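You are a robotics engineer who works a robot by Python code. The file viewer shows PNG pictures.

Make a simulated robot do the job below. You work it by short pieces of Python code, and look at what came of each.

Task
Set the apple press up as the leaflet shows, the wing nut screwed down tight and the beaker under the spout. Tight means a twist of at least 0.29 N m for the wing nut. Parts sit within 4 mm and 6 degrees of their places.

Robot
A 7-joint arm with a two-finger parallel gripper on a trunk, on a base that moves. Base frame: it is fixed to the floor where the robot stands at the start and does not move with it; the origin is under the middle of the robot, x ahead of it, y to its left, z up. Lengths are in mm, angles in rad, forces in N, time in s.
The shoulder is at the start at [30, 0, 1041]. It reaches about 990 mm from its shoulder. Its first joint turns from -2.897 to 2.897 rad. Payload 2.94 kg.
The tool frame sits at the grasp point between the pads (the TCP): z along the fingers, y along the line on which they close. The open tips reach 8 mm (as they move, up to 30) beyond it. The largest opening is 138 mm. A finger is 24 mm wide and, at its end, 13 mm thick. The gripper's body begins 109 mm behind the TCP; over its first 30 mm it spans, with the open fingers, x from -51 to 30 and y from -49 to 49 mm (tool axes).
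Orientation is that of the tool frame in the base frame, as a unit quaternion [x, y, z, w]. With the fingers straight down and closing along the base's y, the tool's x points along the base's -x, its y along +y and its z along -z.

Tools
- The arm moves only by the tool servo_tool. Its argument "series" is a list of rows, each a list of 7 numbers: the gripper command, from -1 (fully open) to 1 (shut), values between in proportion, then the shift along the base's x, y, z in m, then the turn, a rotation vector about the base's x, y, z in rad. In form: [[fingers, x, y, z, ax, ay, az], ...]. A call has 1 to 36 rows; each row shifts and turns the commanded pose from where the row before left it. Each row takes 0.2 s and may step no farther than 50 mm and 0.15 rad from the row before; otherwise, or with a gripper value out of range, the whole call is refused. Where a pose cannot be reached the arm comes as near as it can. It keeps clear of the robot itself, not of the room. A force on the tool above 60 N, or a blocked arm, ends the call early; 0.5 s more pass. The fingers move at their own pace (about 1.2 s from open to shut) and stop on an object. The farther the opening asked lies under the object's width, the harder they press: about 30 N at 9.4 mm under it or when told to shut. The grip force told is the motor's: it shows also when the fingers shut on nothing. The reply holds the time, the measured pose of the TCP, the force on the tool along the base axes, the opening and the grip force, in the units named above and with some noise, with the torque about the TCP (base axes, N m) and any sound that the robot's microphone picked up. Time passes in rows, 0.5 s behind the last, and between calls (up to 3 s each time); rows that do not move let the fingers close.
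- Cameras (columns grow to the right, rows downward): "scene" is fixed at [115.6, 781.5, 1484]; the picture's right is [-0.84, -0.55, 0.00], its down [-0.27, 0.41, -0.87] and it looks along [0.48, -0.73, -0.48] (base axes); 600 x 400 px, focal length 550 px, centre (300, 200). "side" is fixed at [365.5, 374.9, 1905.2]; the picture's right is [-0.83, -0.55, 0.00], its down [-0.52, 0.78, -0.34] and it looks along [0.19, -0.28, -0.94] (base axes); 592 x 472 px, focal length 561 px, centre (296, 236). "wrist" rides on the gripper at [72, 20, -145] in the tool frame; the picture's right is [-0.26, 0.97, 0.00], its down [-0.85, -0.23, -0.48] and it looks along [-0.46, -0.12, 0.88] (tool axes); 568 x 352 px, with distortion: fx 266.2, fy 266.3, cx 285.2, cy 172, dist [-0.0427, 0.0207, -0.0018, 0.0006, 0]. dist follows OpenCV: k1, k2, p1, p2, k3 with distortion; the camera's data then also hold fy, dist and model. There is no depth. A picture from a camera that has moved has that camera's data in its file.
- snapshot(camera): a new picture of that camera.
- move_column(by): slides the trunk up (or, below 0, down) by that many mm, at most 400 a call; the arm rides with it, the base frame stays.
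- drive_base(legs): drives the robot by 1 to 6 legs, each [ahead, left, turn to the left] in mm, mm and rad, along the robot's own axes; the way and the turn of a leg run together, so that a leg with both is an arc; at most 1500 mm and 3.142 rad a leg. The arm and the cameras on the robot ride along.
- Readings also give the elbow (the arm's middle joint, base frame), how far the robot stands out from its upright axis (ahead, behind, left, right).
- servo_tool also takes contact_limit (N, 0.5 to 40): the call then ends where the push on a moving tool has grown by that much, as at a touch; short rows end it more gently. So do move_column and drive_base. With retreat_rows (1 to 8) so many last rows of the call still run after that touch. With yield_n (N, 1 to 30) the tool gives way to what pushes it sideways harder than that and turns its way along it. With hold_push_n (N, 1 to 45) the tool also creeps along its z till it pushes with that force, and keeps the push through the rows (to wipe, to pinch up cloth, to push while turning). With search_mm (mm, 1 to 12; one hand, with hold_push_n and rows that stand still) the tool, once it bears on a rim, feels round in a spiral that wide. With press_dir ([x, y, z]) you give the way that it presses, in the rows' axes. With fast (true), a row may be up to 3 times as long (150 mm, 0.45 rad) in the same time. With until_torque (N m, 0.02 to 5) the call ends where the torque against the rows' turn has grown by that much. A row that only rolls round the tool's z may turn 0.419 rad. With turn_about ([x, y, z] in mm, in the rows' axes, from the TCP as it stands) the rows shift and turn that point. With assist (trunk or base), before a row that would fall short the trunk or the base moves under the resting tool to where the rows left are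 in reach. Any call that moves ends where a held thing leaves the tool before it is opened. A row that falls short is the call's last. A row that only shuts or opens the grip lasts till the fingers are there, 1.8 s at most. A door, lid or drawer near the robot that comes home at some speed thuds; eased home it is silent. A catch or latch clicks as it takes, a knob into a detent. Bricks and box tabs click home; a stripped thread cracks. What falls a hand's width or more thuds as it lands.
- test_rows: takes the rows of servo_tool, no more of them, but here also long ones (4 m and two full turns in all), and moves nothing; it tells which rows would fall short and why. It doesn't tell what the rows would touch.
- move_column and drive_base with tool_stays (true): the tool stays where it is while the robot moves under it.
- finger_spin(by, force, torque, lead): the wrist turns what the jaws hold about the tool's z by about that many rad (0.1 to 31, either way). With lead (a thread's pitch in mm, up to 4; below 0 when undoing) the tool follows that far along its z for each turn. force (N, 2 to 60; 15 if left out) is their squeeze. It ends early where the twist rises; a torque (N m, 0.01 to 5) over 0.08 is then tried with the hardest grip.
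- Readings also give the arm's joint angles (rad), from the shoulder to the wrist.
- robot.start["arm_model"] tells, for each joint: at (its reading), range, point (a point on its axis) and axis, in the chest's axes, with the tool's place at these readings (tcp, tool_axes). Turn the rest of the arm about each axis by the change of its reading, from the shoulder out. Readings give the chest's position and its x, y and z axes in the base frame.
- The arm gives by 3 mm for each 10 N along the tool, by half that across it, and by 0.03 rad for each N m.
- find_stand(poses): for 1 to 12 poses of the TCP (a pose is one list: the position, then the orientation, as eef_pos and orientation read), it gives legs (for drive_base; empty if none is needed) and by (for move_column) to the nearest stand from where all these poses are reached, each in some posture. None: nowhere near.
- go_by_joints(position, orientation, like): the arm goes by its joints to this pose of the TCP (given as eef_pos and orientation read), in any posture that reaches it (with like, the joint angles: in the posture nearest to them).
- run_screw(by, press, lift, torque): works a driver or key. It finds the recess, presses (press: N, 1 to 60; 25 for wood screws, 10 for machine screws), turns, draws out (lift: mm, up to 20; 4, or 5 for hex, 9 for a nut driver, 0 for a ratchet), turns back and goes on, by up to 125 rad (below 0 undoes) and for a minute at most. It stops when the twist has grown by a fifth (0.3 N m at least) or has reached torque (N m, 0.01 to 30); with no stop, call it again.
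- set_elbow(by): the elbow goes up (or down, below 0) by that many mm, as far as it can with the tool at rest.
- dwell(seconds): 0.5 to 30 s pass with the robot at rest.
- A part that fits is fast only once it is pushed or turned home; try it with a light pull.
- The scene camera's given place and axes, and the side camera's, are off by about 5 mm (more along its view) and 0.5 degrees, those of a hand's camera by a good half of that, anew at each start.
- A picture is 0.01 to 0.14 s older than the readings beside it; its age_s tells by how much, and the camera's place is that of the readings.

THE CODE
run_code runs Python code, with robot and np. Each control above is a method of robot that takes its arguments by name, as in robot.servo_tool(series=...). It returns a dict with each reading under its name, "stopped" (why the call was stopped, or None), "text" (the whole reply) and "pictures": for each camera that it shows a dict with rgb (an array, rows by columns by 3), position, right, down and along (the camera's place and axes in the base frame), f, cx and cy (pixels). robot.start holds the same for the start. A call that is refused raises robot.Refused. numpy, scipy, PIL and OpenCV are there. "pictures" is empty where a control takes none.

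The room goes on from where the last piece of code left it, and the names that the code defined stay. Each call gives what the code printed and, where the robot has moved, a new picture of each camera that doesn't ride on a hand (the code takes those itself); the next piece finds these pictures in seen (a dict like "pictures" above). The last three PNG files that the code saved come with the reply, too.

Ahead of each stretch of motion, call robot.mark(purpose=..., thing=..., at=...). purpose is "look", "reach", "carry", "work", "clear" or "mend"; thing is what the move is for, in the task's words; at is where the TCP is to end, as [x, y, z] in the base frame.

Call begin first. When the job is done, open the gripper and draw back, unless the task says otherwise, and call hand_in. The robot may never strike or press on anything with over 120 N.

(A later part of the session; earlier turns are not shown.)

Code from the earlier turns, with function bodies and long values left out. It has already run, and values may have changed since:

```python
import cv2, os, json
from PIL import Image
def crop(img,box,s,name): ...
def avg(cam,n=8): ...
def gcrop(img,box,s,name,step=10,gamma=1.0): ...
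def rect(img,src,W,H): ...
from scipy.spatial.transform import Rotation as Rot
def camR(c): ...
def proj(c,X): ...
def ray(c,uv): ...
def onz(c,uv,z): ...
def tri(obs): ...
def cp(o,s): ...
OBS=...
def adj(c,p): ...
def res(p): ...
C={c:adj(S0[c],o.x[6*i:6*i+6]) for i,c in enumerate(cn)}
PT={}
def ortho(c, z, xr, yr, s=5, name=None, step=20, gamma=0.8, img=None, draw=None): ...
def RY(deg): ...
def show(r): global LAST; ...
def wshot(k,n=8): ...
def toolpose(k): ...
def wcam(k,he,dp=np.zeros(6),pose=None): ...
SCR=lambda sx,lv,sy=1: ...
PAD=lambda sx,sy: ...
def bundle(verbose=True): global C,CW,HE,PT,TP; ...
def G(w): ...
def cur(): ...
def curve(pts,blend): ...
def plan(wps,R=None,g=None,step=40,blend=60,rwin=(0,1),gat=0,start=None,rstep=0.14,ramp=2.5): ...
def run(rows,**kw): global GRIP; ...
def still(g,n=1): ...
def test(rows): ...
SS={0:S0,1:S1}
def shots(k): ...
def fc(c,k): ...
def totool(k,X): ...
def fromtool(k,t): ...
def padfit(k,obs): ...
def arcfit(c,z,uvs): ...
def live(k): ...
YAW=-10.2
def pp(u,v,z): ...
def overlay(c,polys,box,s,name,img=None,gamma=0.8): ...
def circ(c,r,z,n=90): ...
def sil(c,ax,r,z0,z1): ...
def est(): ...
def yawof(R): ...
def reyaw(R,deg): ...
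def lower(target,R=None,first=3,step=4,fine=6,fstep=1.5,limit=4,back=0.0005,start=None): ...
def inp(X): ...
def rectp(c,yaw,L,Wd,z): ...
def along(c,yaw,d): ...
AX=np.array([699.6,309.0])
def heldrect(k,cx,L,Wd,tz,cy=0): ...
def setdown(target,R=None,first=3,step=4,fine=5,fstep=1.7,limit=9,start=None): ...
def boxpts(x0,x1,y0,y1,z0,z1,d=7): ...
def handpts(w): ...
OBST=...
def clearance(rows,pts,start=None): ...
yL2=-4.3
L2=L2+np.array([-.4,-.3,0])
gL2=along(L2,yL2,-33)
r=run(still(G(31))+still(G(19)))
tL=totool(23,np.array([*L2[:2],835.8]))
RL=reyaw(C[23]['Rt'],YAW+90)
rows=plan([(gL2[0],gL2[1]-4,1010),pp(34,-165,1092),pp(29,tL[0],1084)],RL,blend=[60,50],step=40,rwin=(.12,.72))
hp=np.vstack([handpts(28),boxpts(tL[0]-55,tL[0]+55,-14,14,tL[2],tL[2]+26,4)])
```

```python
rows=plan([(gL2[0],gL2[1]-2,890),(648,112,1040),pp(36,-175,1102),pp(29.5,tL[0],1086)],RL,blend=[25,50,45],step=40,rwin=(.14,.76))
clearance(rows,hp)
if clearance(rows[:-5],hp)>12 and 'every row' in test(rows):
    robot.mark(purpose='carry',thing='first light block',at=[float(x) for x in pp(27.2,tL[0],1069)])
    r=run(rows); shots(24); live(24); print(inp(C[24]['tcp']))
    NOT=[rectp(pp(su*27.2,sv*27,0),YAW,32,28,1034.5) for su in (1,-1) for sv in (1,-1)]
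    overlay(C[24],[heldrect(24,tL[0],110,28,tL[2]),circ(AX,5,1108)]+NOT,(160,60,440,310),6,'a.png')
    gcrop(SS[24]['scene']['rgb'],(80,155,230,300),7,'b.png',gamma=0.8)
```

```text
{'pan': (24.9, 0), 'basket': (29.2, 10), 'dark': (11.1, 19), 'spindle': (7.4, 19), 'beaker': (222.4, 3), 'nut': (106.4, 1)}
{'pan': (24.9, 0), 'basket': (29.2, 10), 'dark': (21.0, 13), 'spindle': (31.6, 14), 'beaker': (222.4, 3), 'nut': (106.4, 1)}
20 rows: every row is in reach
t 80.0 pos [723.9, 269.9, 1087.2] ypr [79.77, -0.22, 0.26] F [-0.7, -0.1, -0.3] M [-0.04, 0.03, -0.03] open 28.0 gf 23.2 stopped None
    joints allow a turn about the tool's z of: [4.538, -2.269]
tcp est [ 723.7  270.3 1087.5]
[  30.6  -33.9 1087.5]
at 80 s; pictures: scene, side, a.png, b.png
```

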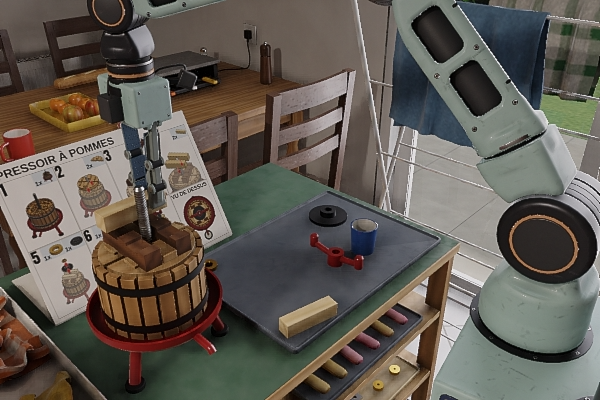

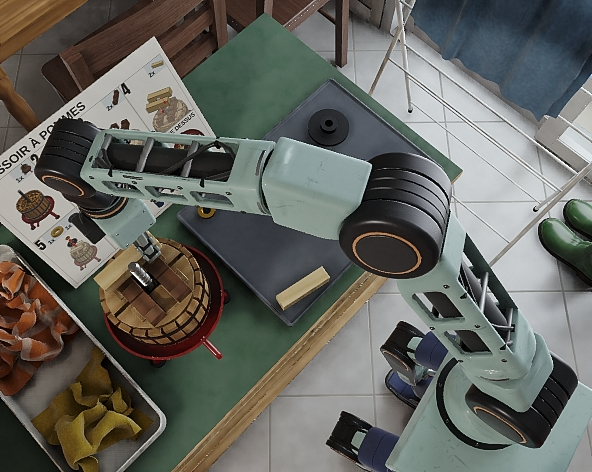

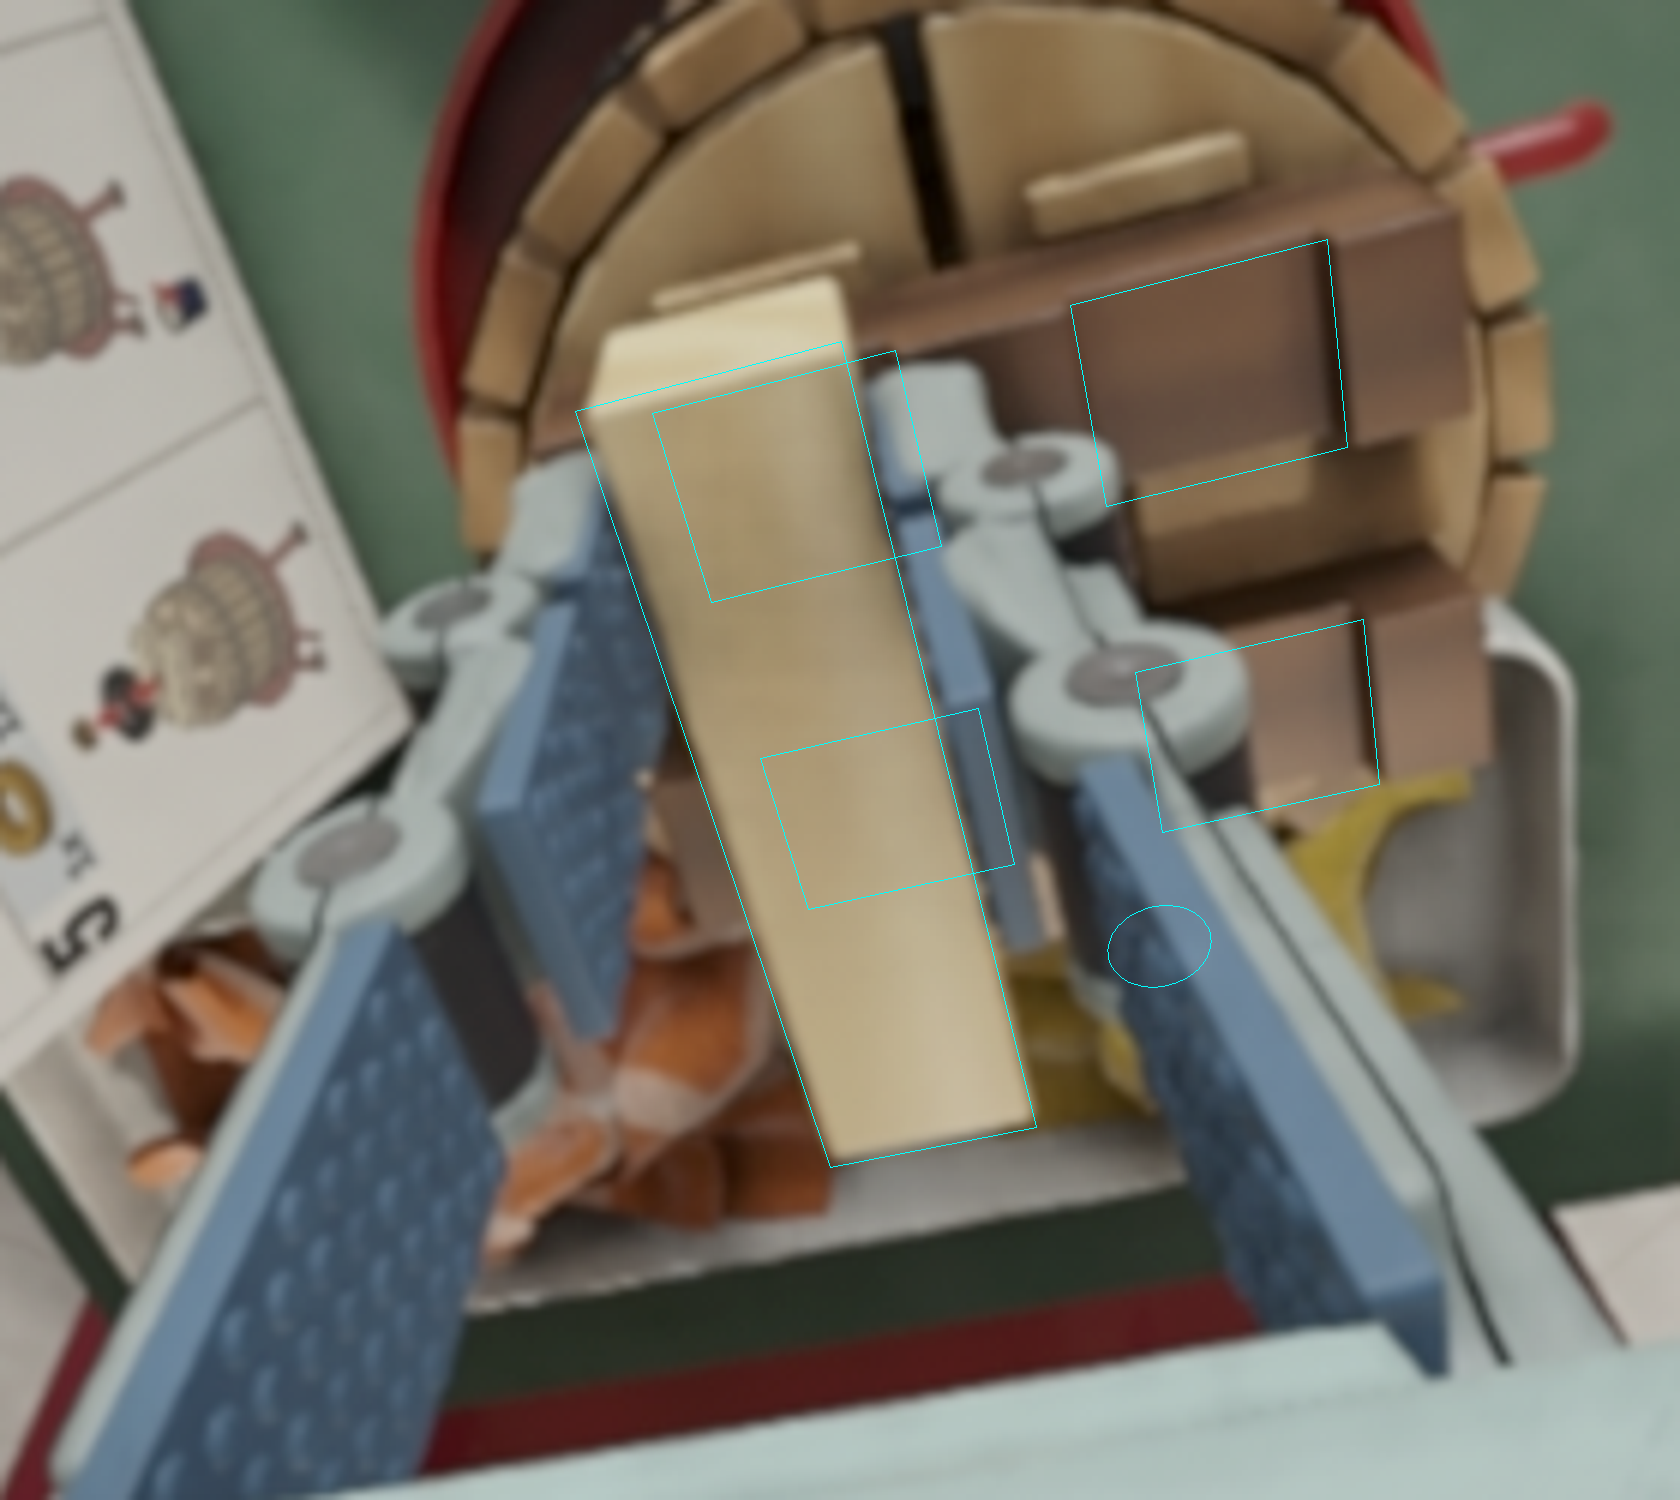

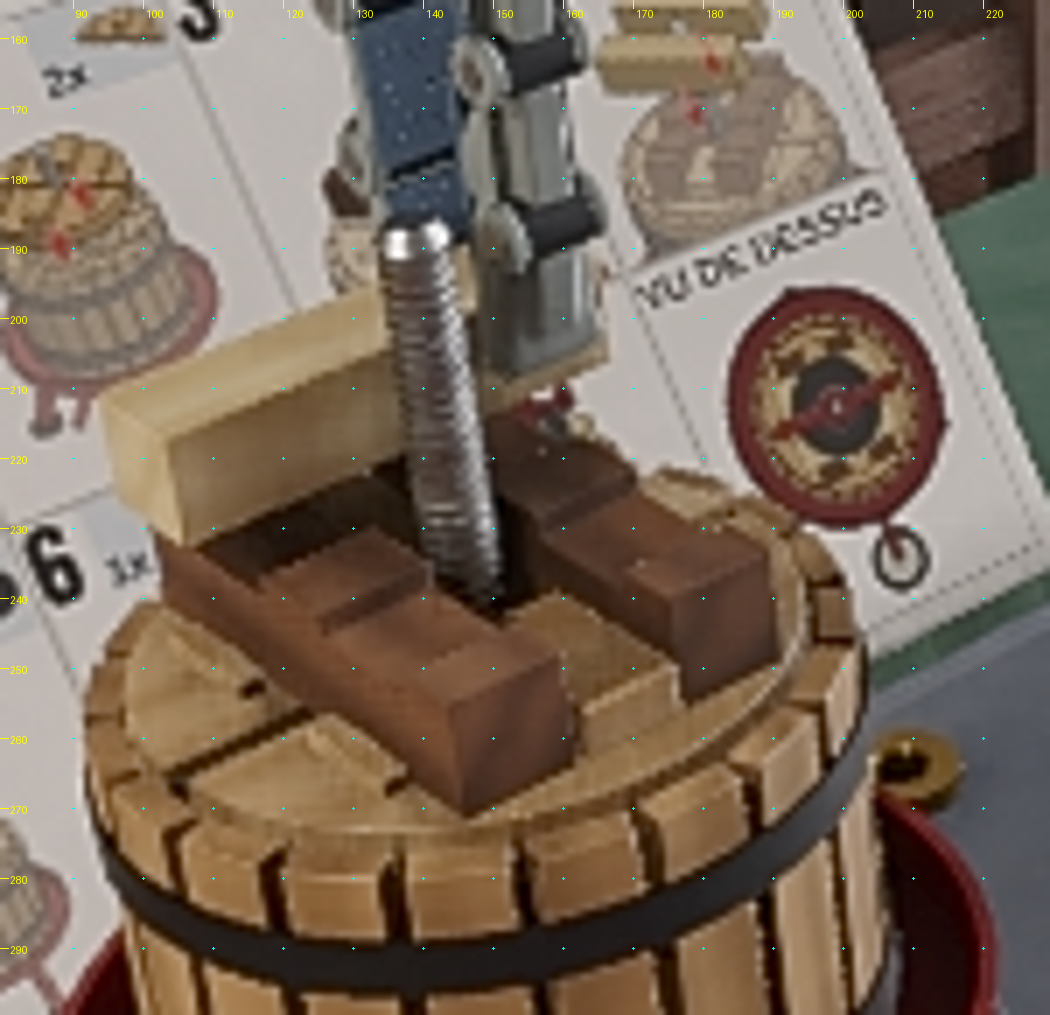

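```python
r=run(plan([pp(27.5,-32.5,1078.5)],RL,step=8,start=toolpose(24)))
print(inp(est()[0]))
r=setdown(pp(27.5,-32.5,1066.8),RL,first=1.5,step=2.5)
shots(25); live(25); print(inp(C[25]['tcp']))
overlay(C[25],[rectp(pp(27,0,0),YAW,28,110,1056),circ(AX,5,1108)]+NOT[2:],(160,60,440,310),5,'a.png')
overlay(fc('scene',25),[rectp(pp(27,0,0),YAW,28,110,1056)],(85,175,205,280),10,'b.png')
```

```text
t 80.8 pos [720.4, 272.3, 1077.6] ypr [79.77, -0.22, 0.26] F [0.1, 0.1, -0.7] M [-0.05, -0.01, -0.01] open 28.0 gf 23.6 stopped None
    joints allow a turn about the tool's z of: [4.538, -2.269]
[  26.7  -32.3 1077.2]
t 82.5 pos [720.9, 272.9, 1070.5] ypr [79.7, -0.62, 0.38] F [0.0, -0.5, 3.0] M [-0.07, -0.01, 0.03] open 28.0 gf 23.6 stopped None
    mean force: [-0.3, -0.16, 3.63] | joints allow a turn about the tool's z of: [4.538, -2.269]
tcp est [ 720.8  271.8 1070.3]
[  27.4  -32.9 1070.3]
at 83 s; pictures: scene, side, a.png, b.png
```

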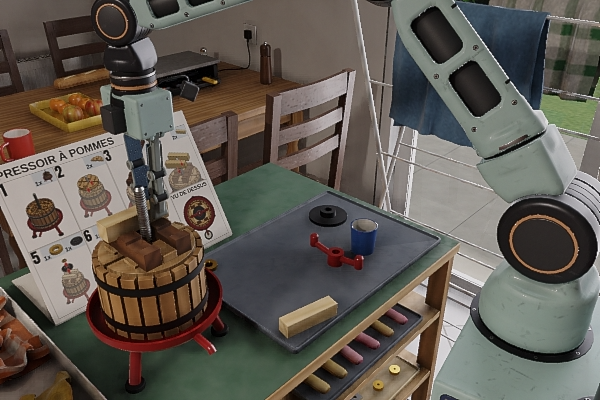

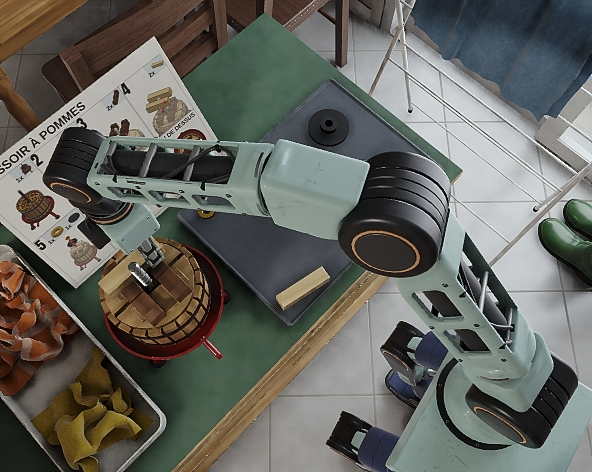

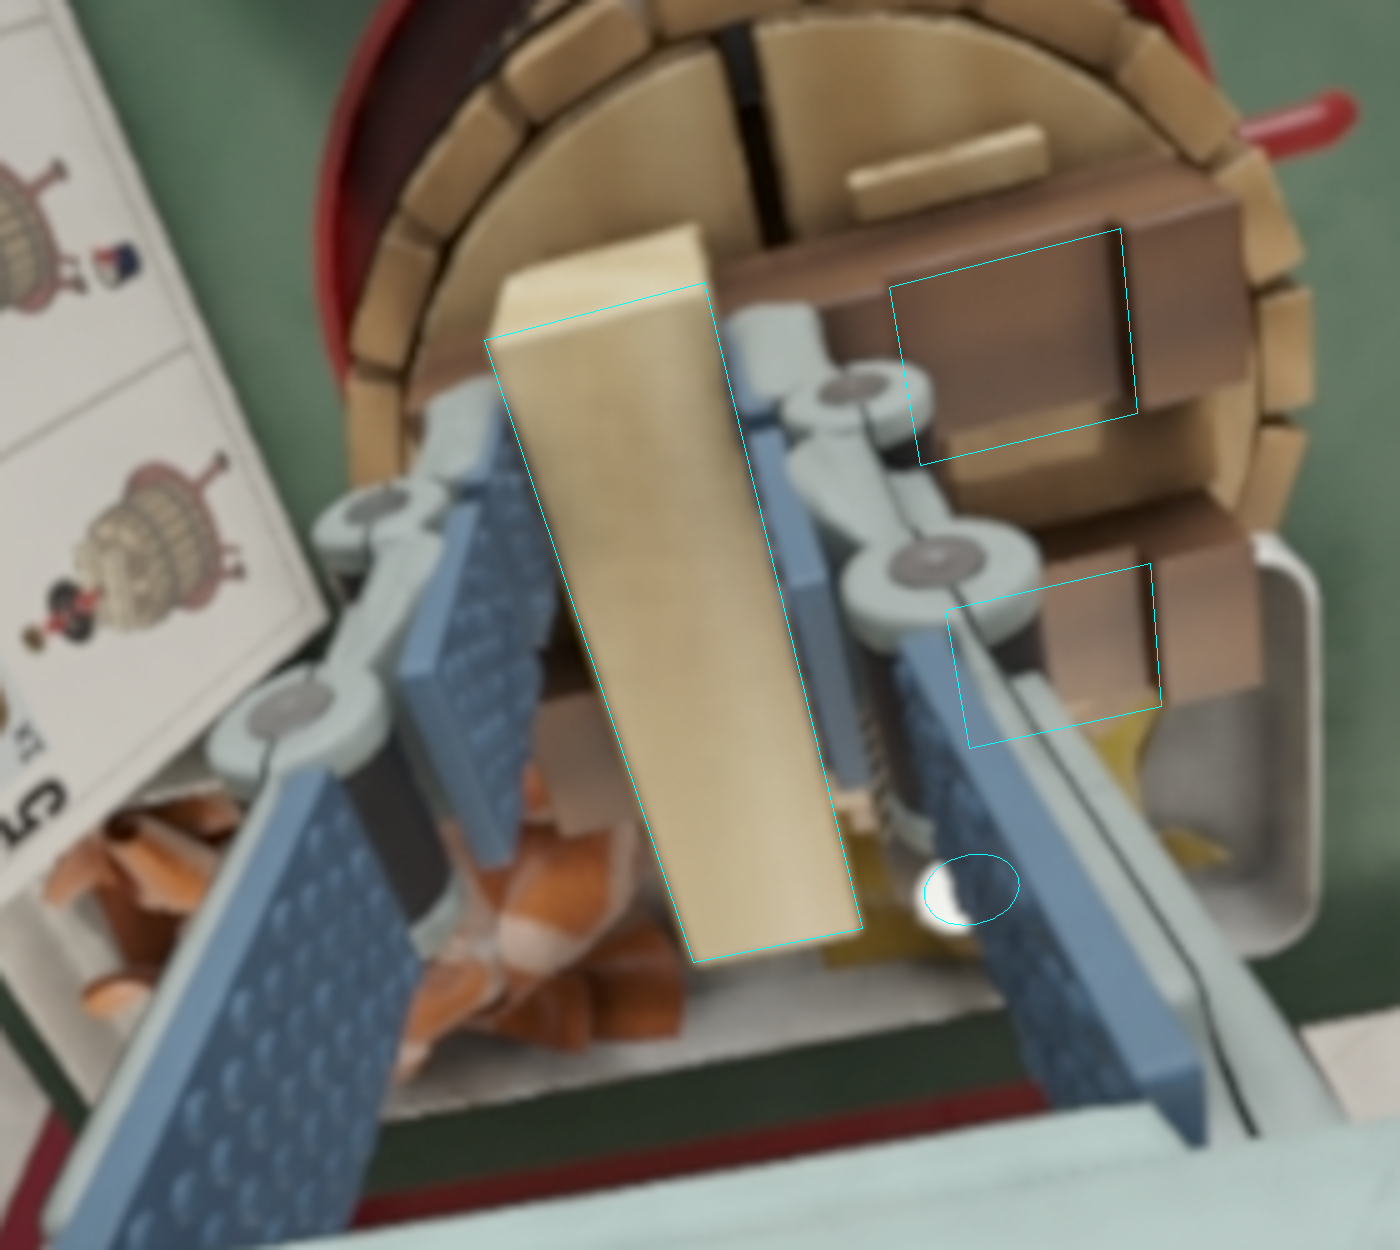

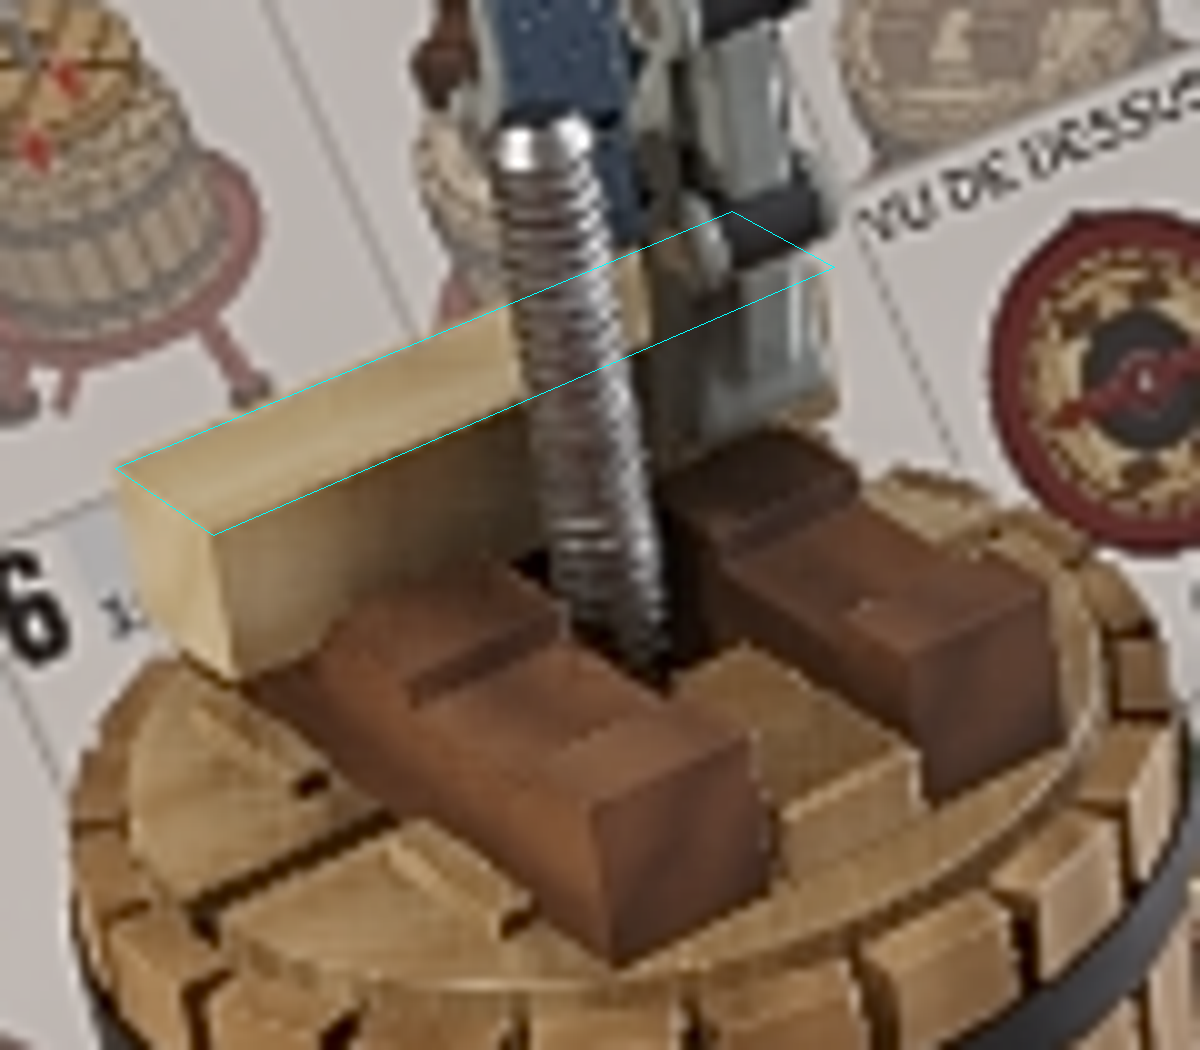

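```python
L1=np.mean([PT['L1'+k] for k in 'abcd'],0); yL1=67.0; gL1=along(L1,yL1,-33); print(L1,gL1)
robot.mark(purpose='clear',thing='first light block',at=[float(x) for x in pp(27,-38,1110)])
r=run(still(G(42)))
robot.mark(purpose='reach',thing='second light block',at=[float(gL1[0]),float(gL1[1]),848])
rows=plan([pp(27.4,-35,1120),pp(-10,-105,1115),(*gL1,975),(*gL1,885)],RY(yL1),G(45),blend=[22,45,50],step=38,gat=.4,rwin=(.15,.9))
clearance(rows,handpts(45))
if 'every row' in test(rows):
    r=run(rows); shots(26); live(26)
    overlay(C[26],[rectp(L1,yL1,110,28,835.8)],(160,40,480,290),5,'a.png')
    ortho(fc('side',26),1056.5,(600,800),(210,410),5,'b.png',draw=[rectp(pp(27,0,0),YAW,28,110,0)])
    overlay(fc('scene',26),[rectp(pp(27,0,0),YAW,28,110,1056.5)],(85,175,205,280),9,'c.png')
```

```text
[509.2 133.8 835.2] [496.3 103.5]
t 83.5 pos [720.9, 272.8, 1070.6] ypr [79.93, -0.69, 0.47] F [0.0, -0.6, -0.4] M [0.02, 0.02, -0.02] open 42.2 gf 0.0 stopped None
    mean force: [-0.15, -0.04, 0.14] | joints allow a turn about the tool's z of: [4.538, -2.269]
{'pan': (108.6, 7), 'basket': (30.8, 0), 'dark': (6.9, 0), 'spindle': (8.3, 0), 'beaker': (171.6, 13), 'nut': (67.4, 13)}
14 rows: every row is in reach
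t 86.7 pos [494.3, 102.1, 881.4] ypr [66.9, 0.32, 0.35] F [0.2, 0.1, 0.5] M [0.01, 0.0, 0.0] open 45.3 gf 0.1 stopped None
    joints allow a turn about the tool's z of: [5.411, -2.793]
tcp est [494.3 102.1 881.6]
at 87 s; pictures: scene, side, a.png, b.png, c.png
```

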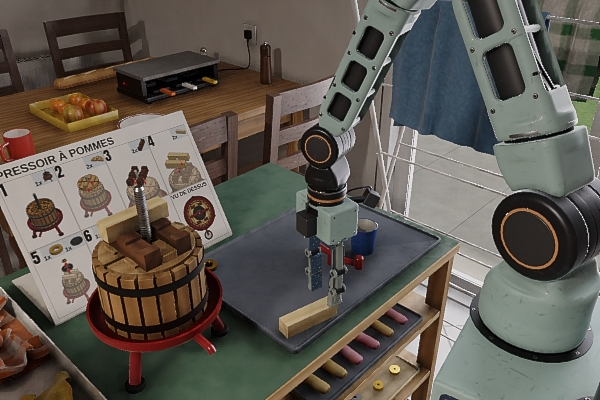

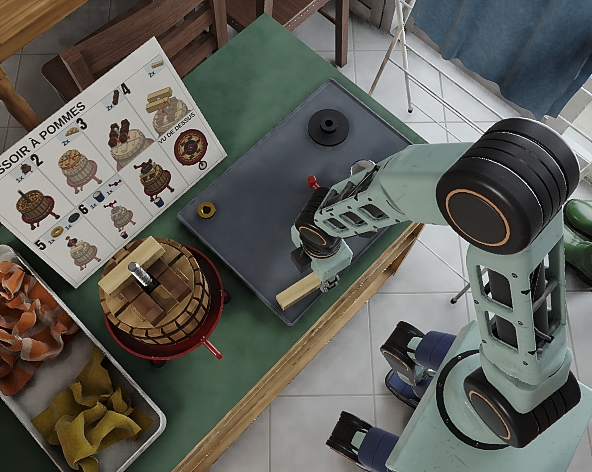

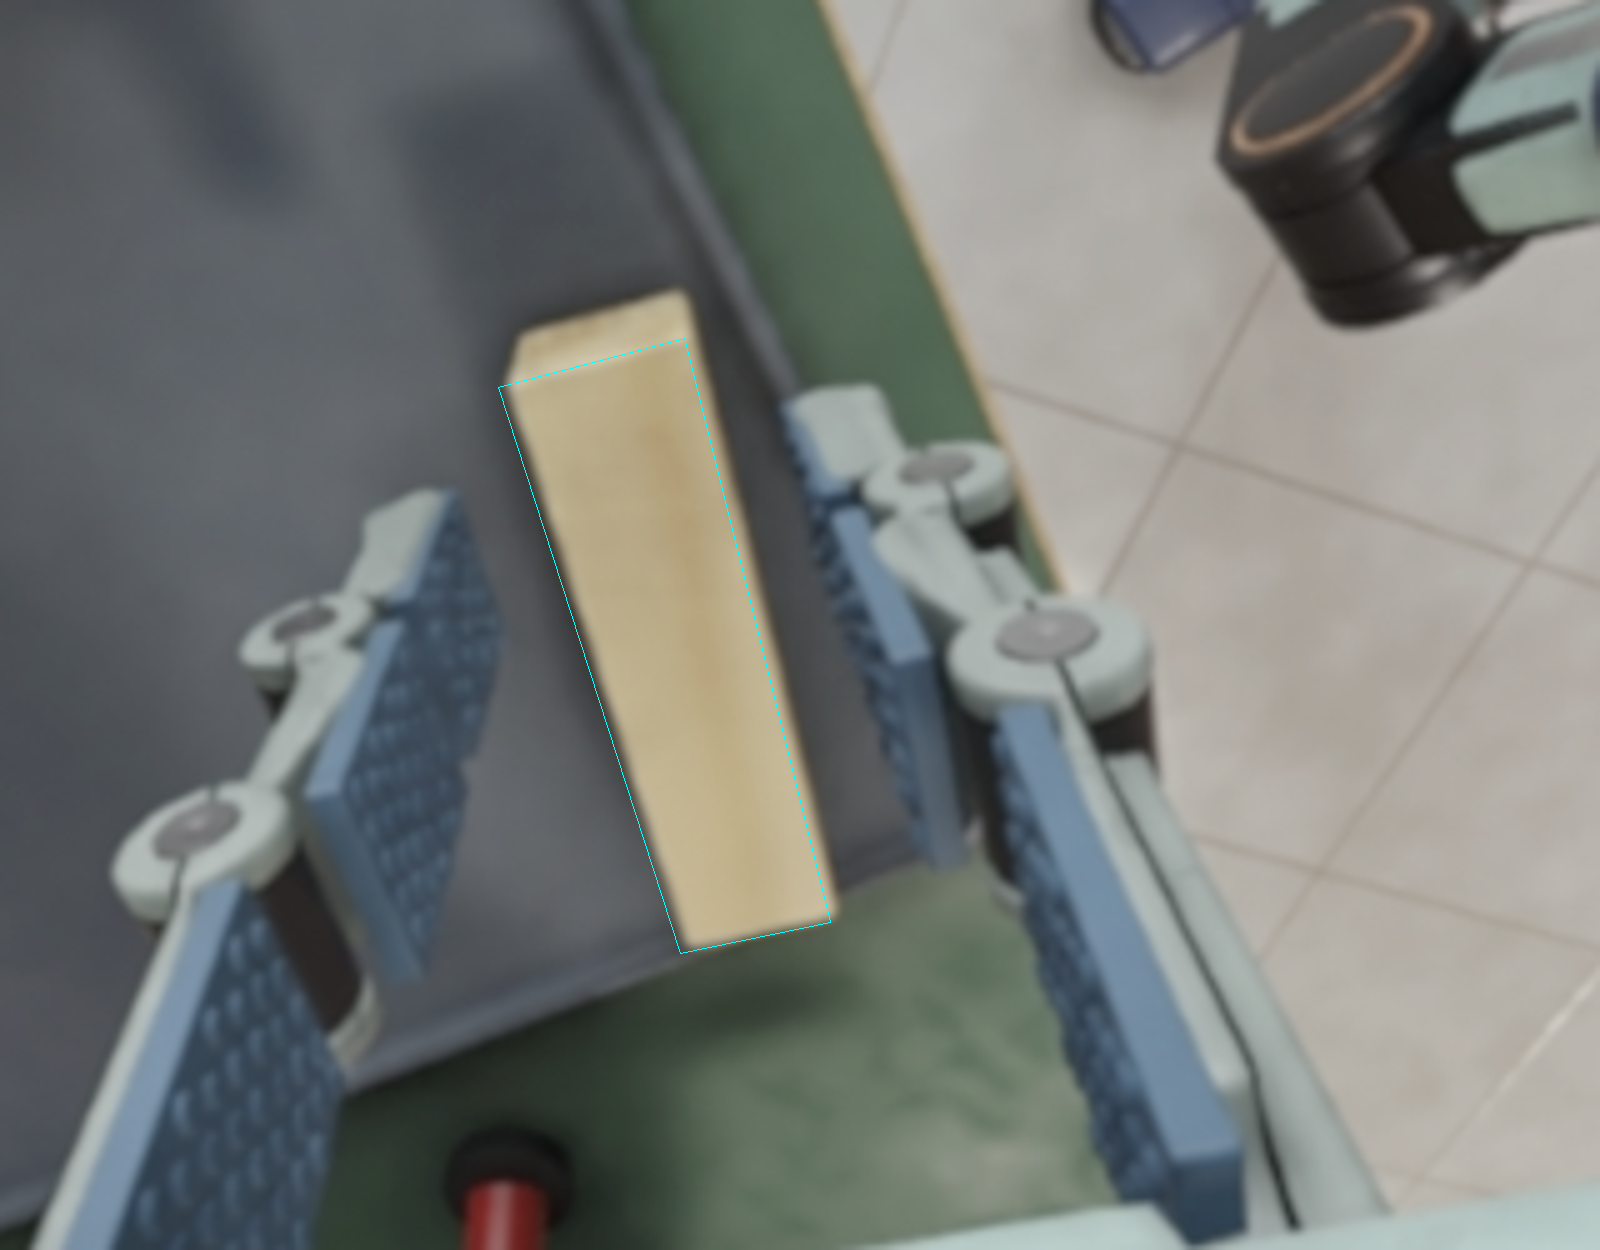

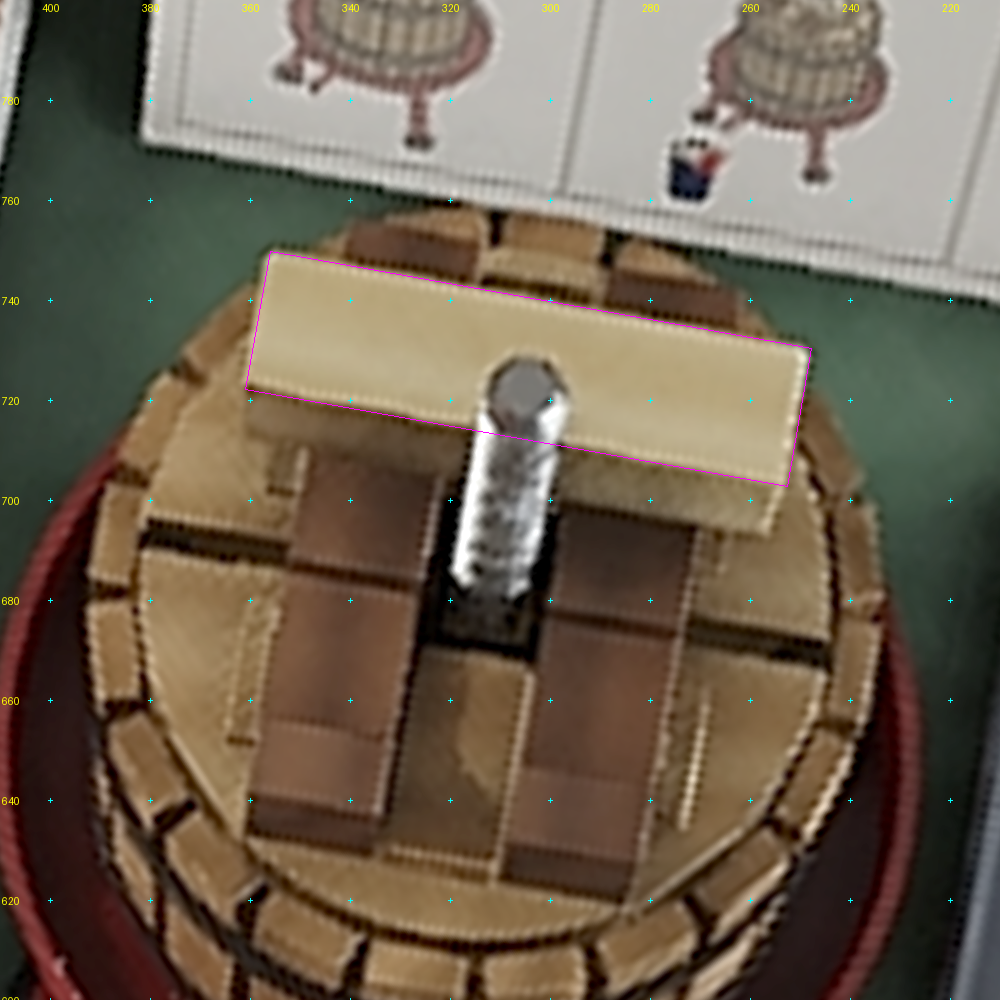

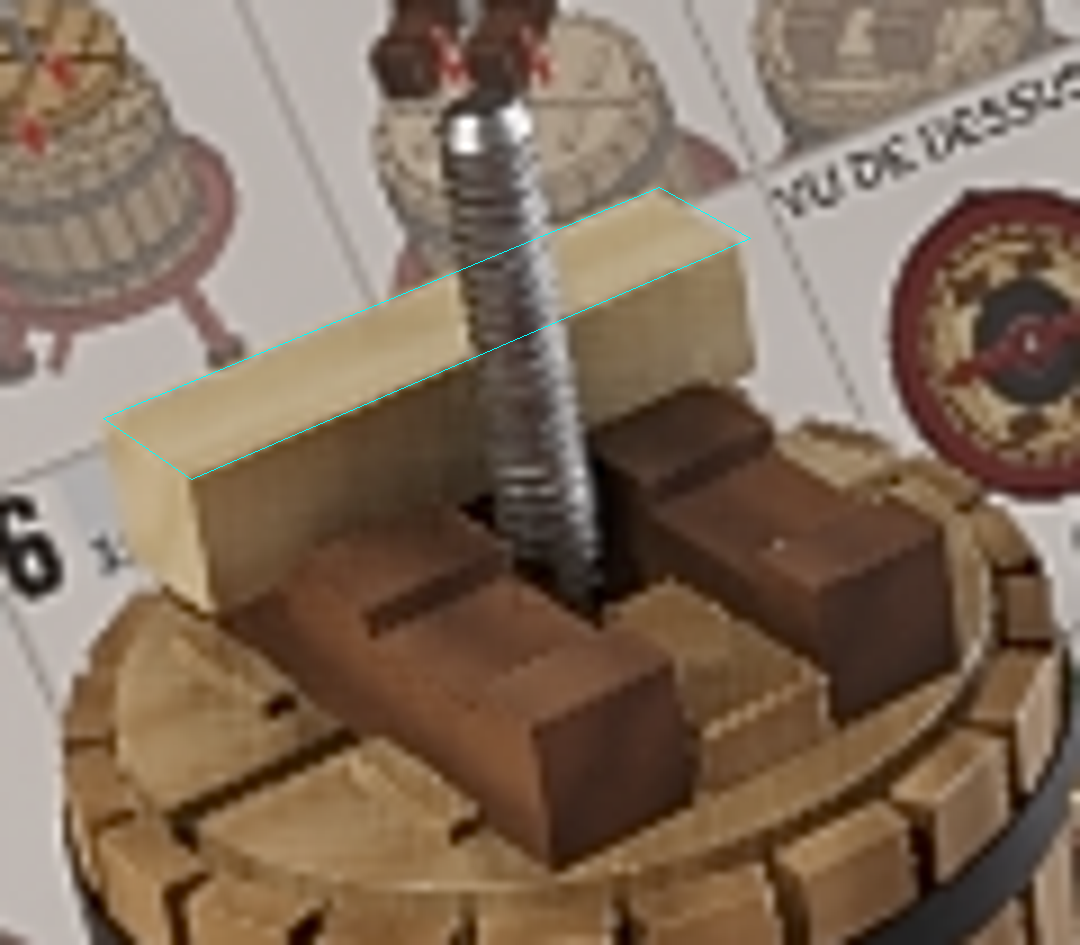

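```python
L1=L1+np.array([-1.1,-.2,0]); gL1=along(L1,yL1,-33)
r=run(plan([(*gL1,849)],RY(yL1),step=15,start=toolpose(26)))
assert abs(r['eef_pos'][2]-849)<2.5 and abs(r['force'][2])<4
r=run(still(G(31))+still(G(19)))
shots(27); live(27); tL=totool(27,np.array([*L1[:2],835.8])); print(tL)
assert 26<r['opening']<30
RL=reyaw(C[27]['Rt'],YAW+90)
rows=plan([(gL1[0]+3,gL1[1],940),pp(-45,-200,1098),pp(-33,-110,1098),pp(-29.5,tL[0],1085)],RL,blend=[55,60,30],step=40,rwin=(.12,.65))
hp=np.vstack([handpts(28),boxpts(tL[0]-55,tL[0]+55,-14,14,tL[2],tL[2]+26,4)])
if clearance(rows,hp)>5 and clearance(rows[:-5],hp)>15 and 'every row' in test(rows):
    robot.mark(purpose='carry',thing='second light block',at=[float(x) for x in pp(-27,tL[0],1070)])
    r=run(rows); shots(28); live(28); print(inp(C[28]['tcp']))
    overlay(C[28],[heldrect(28,tL[0],110,28,tL[2]),circ(AX,5,1108),rectp(pp(27,0,0),YAW,28,110,1056.5)],(140,60,420,310),6,'a.png')
```

```text
t 87.8 pos [496.1, 104.0, 849.8] ypr [67.0, -0.1, -0.06] F [0.8, 0.2, 0.3] M [-0.01, 0.02, -0.01] open 45.3 gf 0.1 stopped None
    joints allow a turn about the tool's z of: [5.411, -2.793]
t 88.8 pos [496.0, 104.0, 849.9] ypr [67.0, -0.1, -0.06] F [0.1, 0.7, -0.1] M [0.0, -0.03, 0.03] open 28.1 gf 23.7 stopped None
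    mean force: [-0.48, 0.13, -0.24] | joints allow a turn about the tool's z of: [5.411, -2.793]
tcp est [497.  103.5 849.8]
[-32.1   1.6  14. ]
{'pan': (67.2, 5), 'basket': (32.9, 13), 'dark': (8.9, 13), 'spindle': (7.6, 13), 'beaker': (174.3, 0), 'nut': (64.4, 0)}
{'pan': (67.2, 5), 'basket': (39.4, 8), 'dark': (27.7, 8), 'spindle': (86.5, 8), 'beaker': (174.3, 0), 'nut': (64.4, 0)}
14 rows: every row is in reach
t 92.1 pos [663.4, 283.1, 1086.3] ypr [79.61, -0.01, -0.16] F [0.2, 0.5, -0.7] M [0.02, -0.02, 0.01] open 28.1 gf 24.0 stopped None
    joints allow a turn about the tool's z of: [4.363, -2.618]
tcp est [ 663.7  283.4 1086.3]
[ -30.8  -31.5 1086.3]
at 92 s; pictures: scene, side, a.png
```

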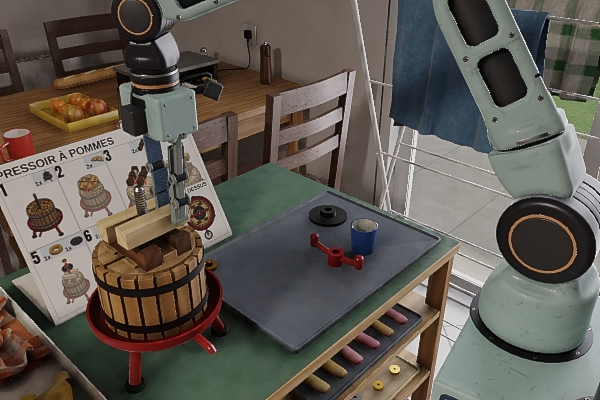

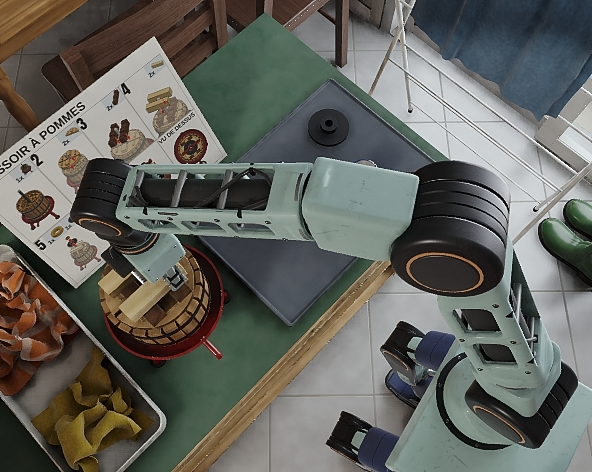

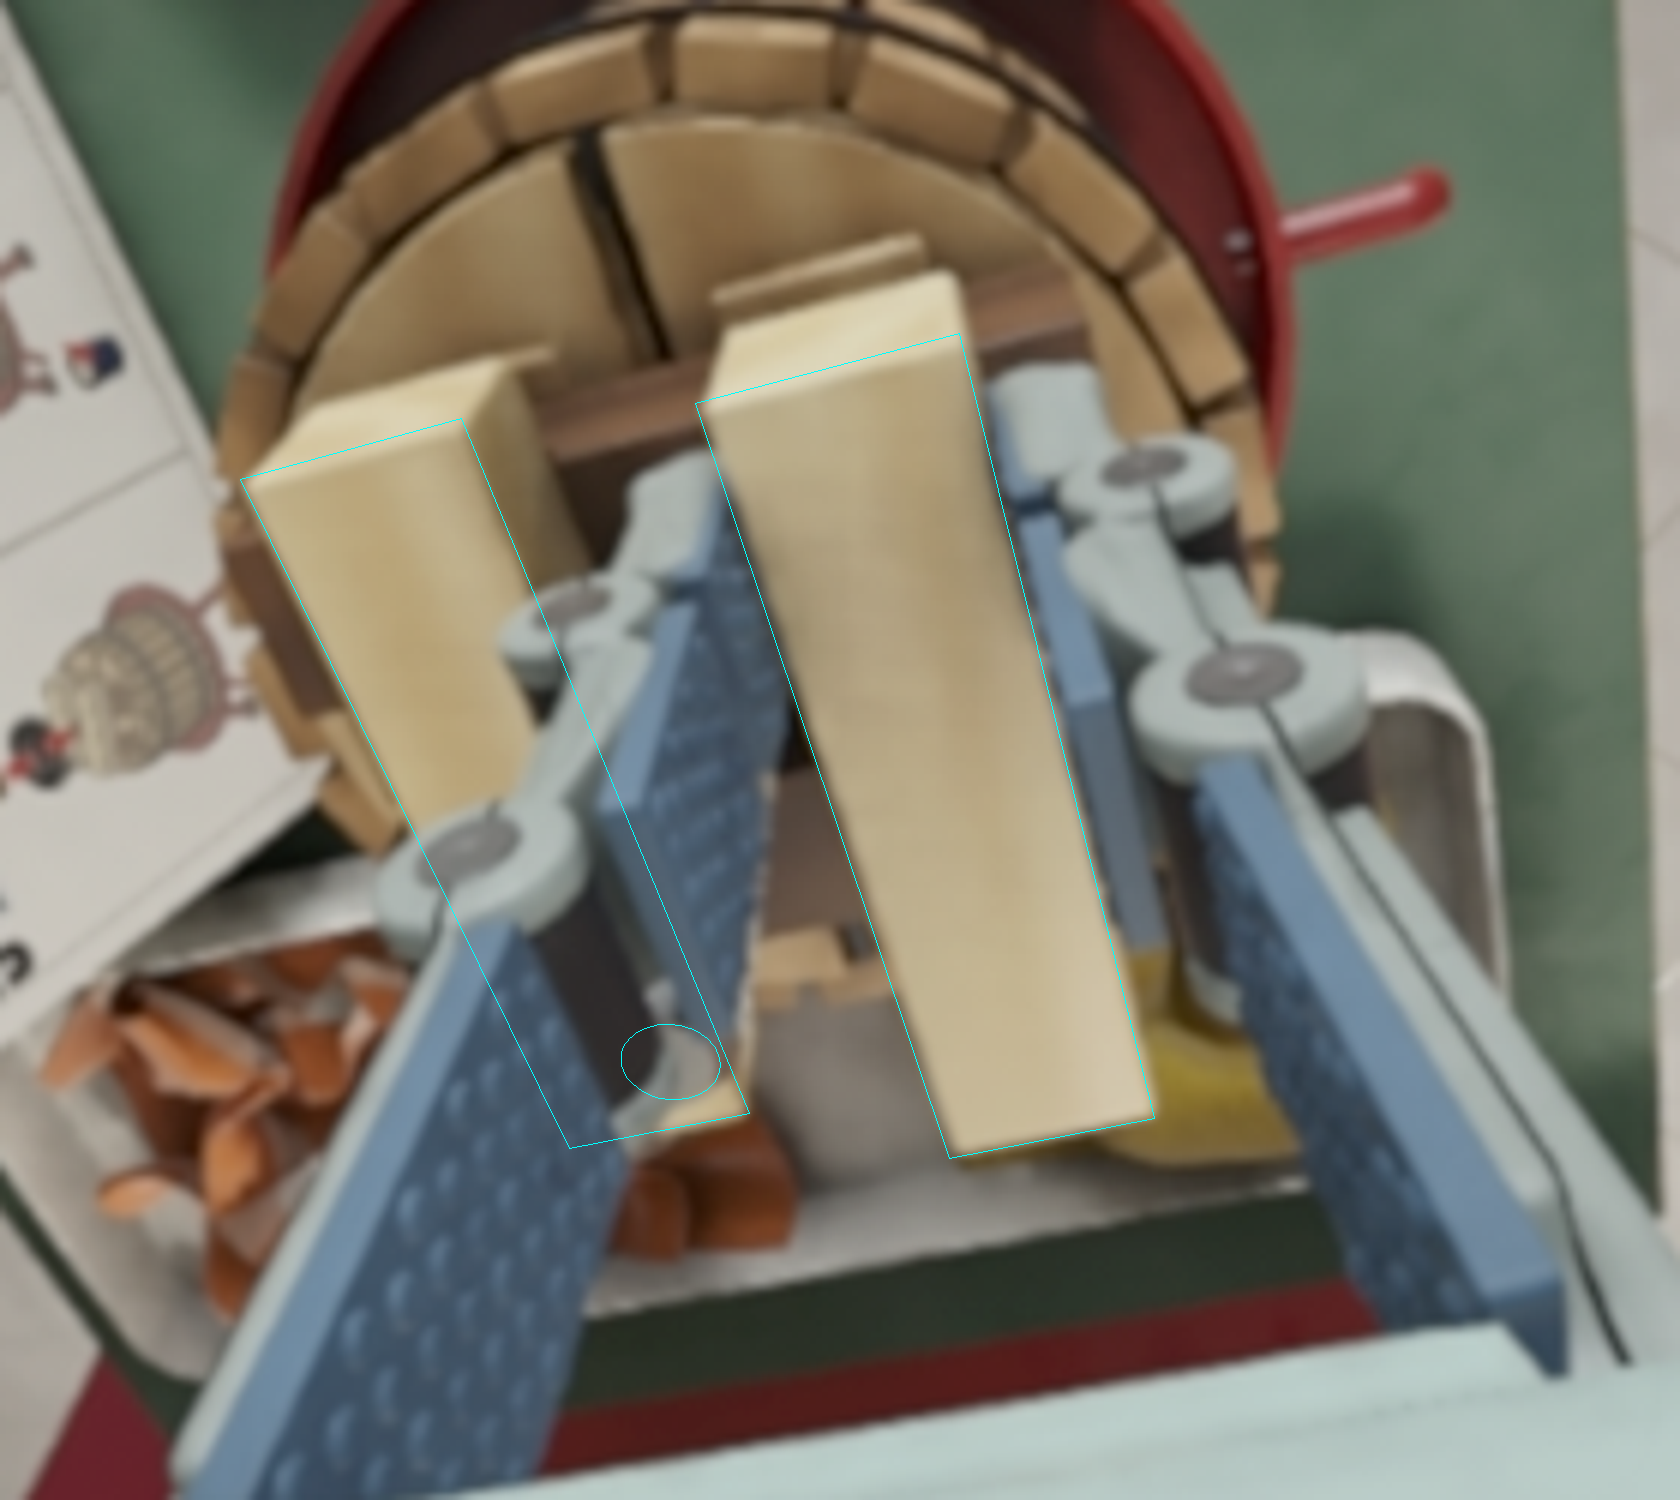

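```python
OBS['spout'][28]=cp((140,60),6)(1428,192); OBS['spout'][24]=cp((160,60),6)(1590,127)
r=run(plan([pp(-27.0,-32.2,1079.5)],RL,step=8,start=toolpose(28)))
print(inp(est()[0]))
r=setdown(pp(-26.8,-32.2,1069),RL,first=1.5,step=2.5)
shots(29); live(29); print(inp(C[29]['tcp']))
LB=[rectp(pp(27,0,0),YAW,28,110,1056.5),rectp(pp(-27,0,0),YAW,28,110,1056.5)]
overlay(C[29],LB+[circ(AX,5,1108)],(140,60,420,310),4,'a.png')
overlay(fc('scene',29),LB,(85,175,205,280),9,'b.png')
# iron plate geometry
IR=PT['iron']; print(IR)
pol=[circ(IR,8.5,829),circ(IR,18,829),circ(IR,18,816),circ(IR,45,816),circ(IR,45,809.6)]
ims=[]
for c,b,s in [(C['scene'],(303,198,353,232),12),(C[2],(30,65,150,175),5),(C[9],(405,210,495,290),6.6)]:
    overlay(c,pol,b,s,'t.png',gamma=.55); ims.append(Image.open('t.png').copy())
def hcat(ims,name):
    o=Image.new('RGB',(sum(i.width for i in ims),max(i.height for i in ims))); x=0
    for i in ims: o.paste(i,(x,0)); x+=i.width
    o.save(name)
    if os.path.exists('t.png'): os.remove('t.png')
hcat(ims,'c.png')
```

```text
t 92.8 pos [667.7, 282.3, 1079.3] ypr [79.61, -0.01, -0.16] F [-1.3, 0.0, 0.1] M [0.01, -0.02, -0.02] open 28.1 gf 24.0 stopped None
    joints allow a turn about the tool's z of: [4.363, -2.618]
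[ -26.7  -31.  1079.5]
t 94.5 pos [668.3, 280.8, 1070.9] ypr [79.7, -0.07, 0.09] F [-2.3, -0.9, 5.8] M [0.05, 0.0, 0.02] open 28.1 gf 23.7 stopped None
    mean force: [-2.09, -0.88, 6.36] | joints allow a turn about the tool's z of: [4.363, -2.618]
tcp est [ 668.1  280.7 1071.1]
[ -26.   -33.4 1071.1]
[ 665.1 -208.1  829. ]
at 95 s; pictures: scene, side, a.png, b.png, c.png
```

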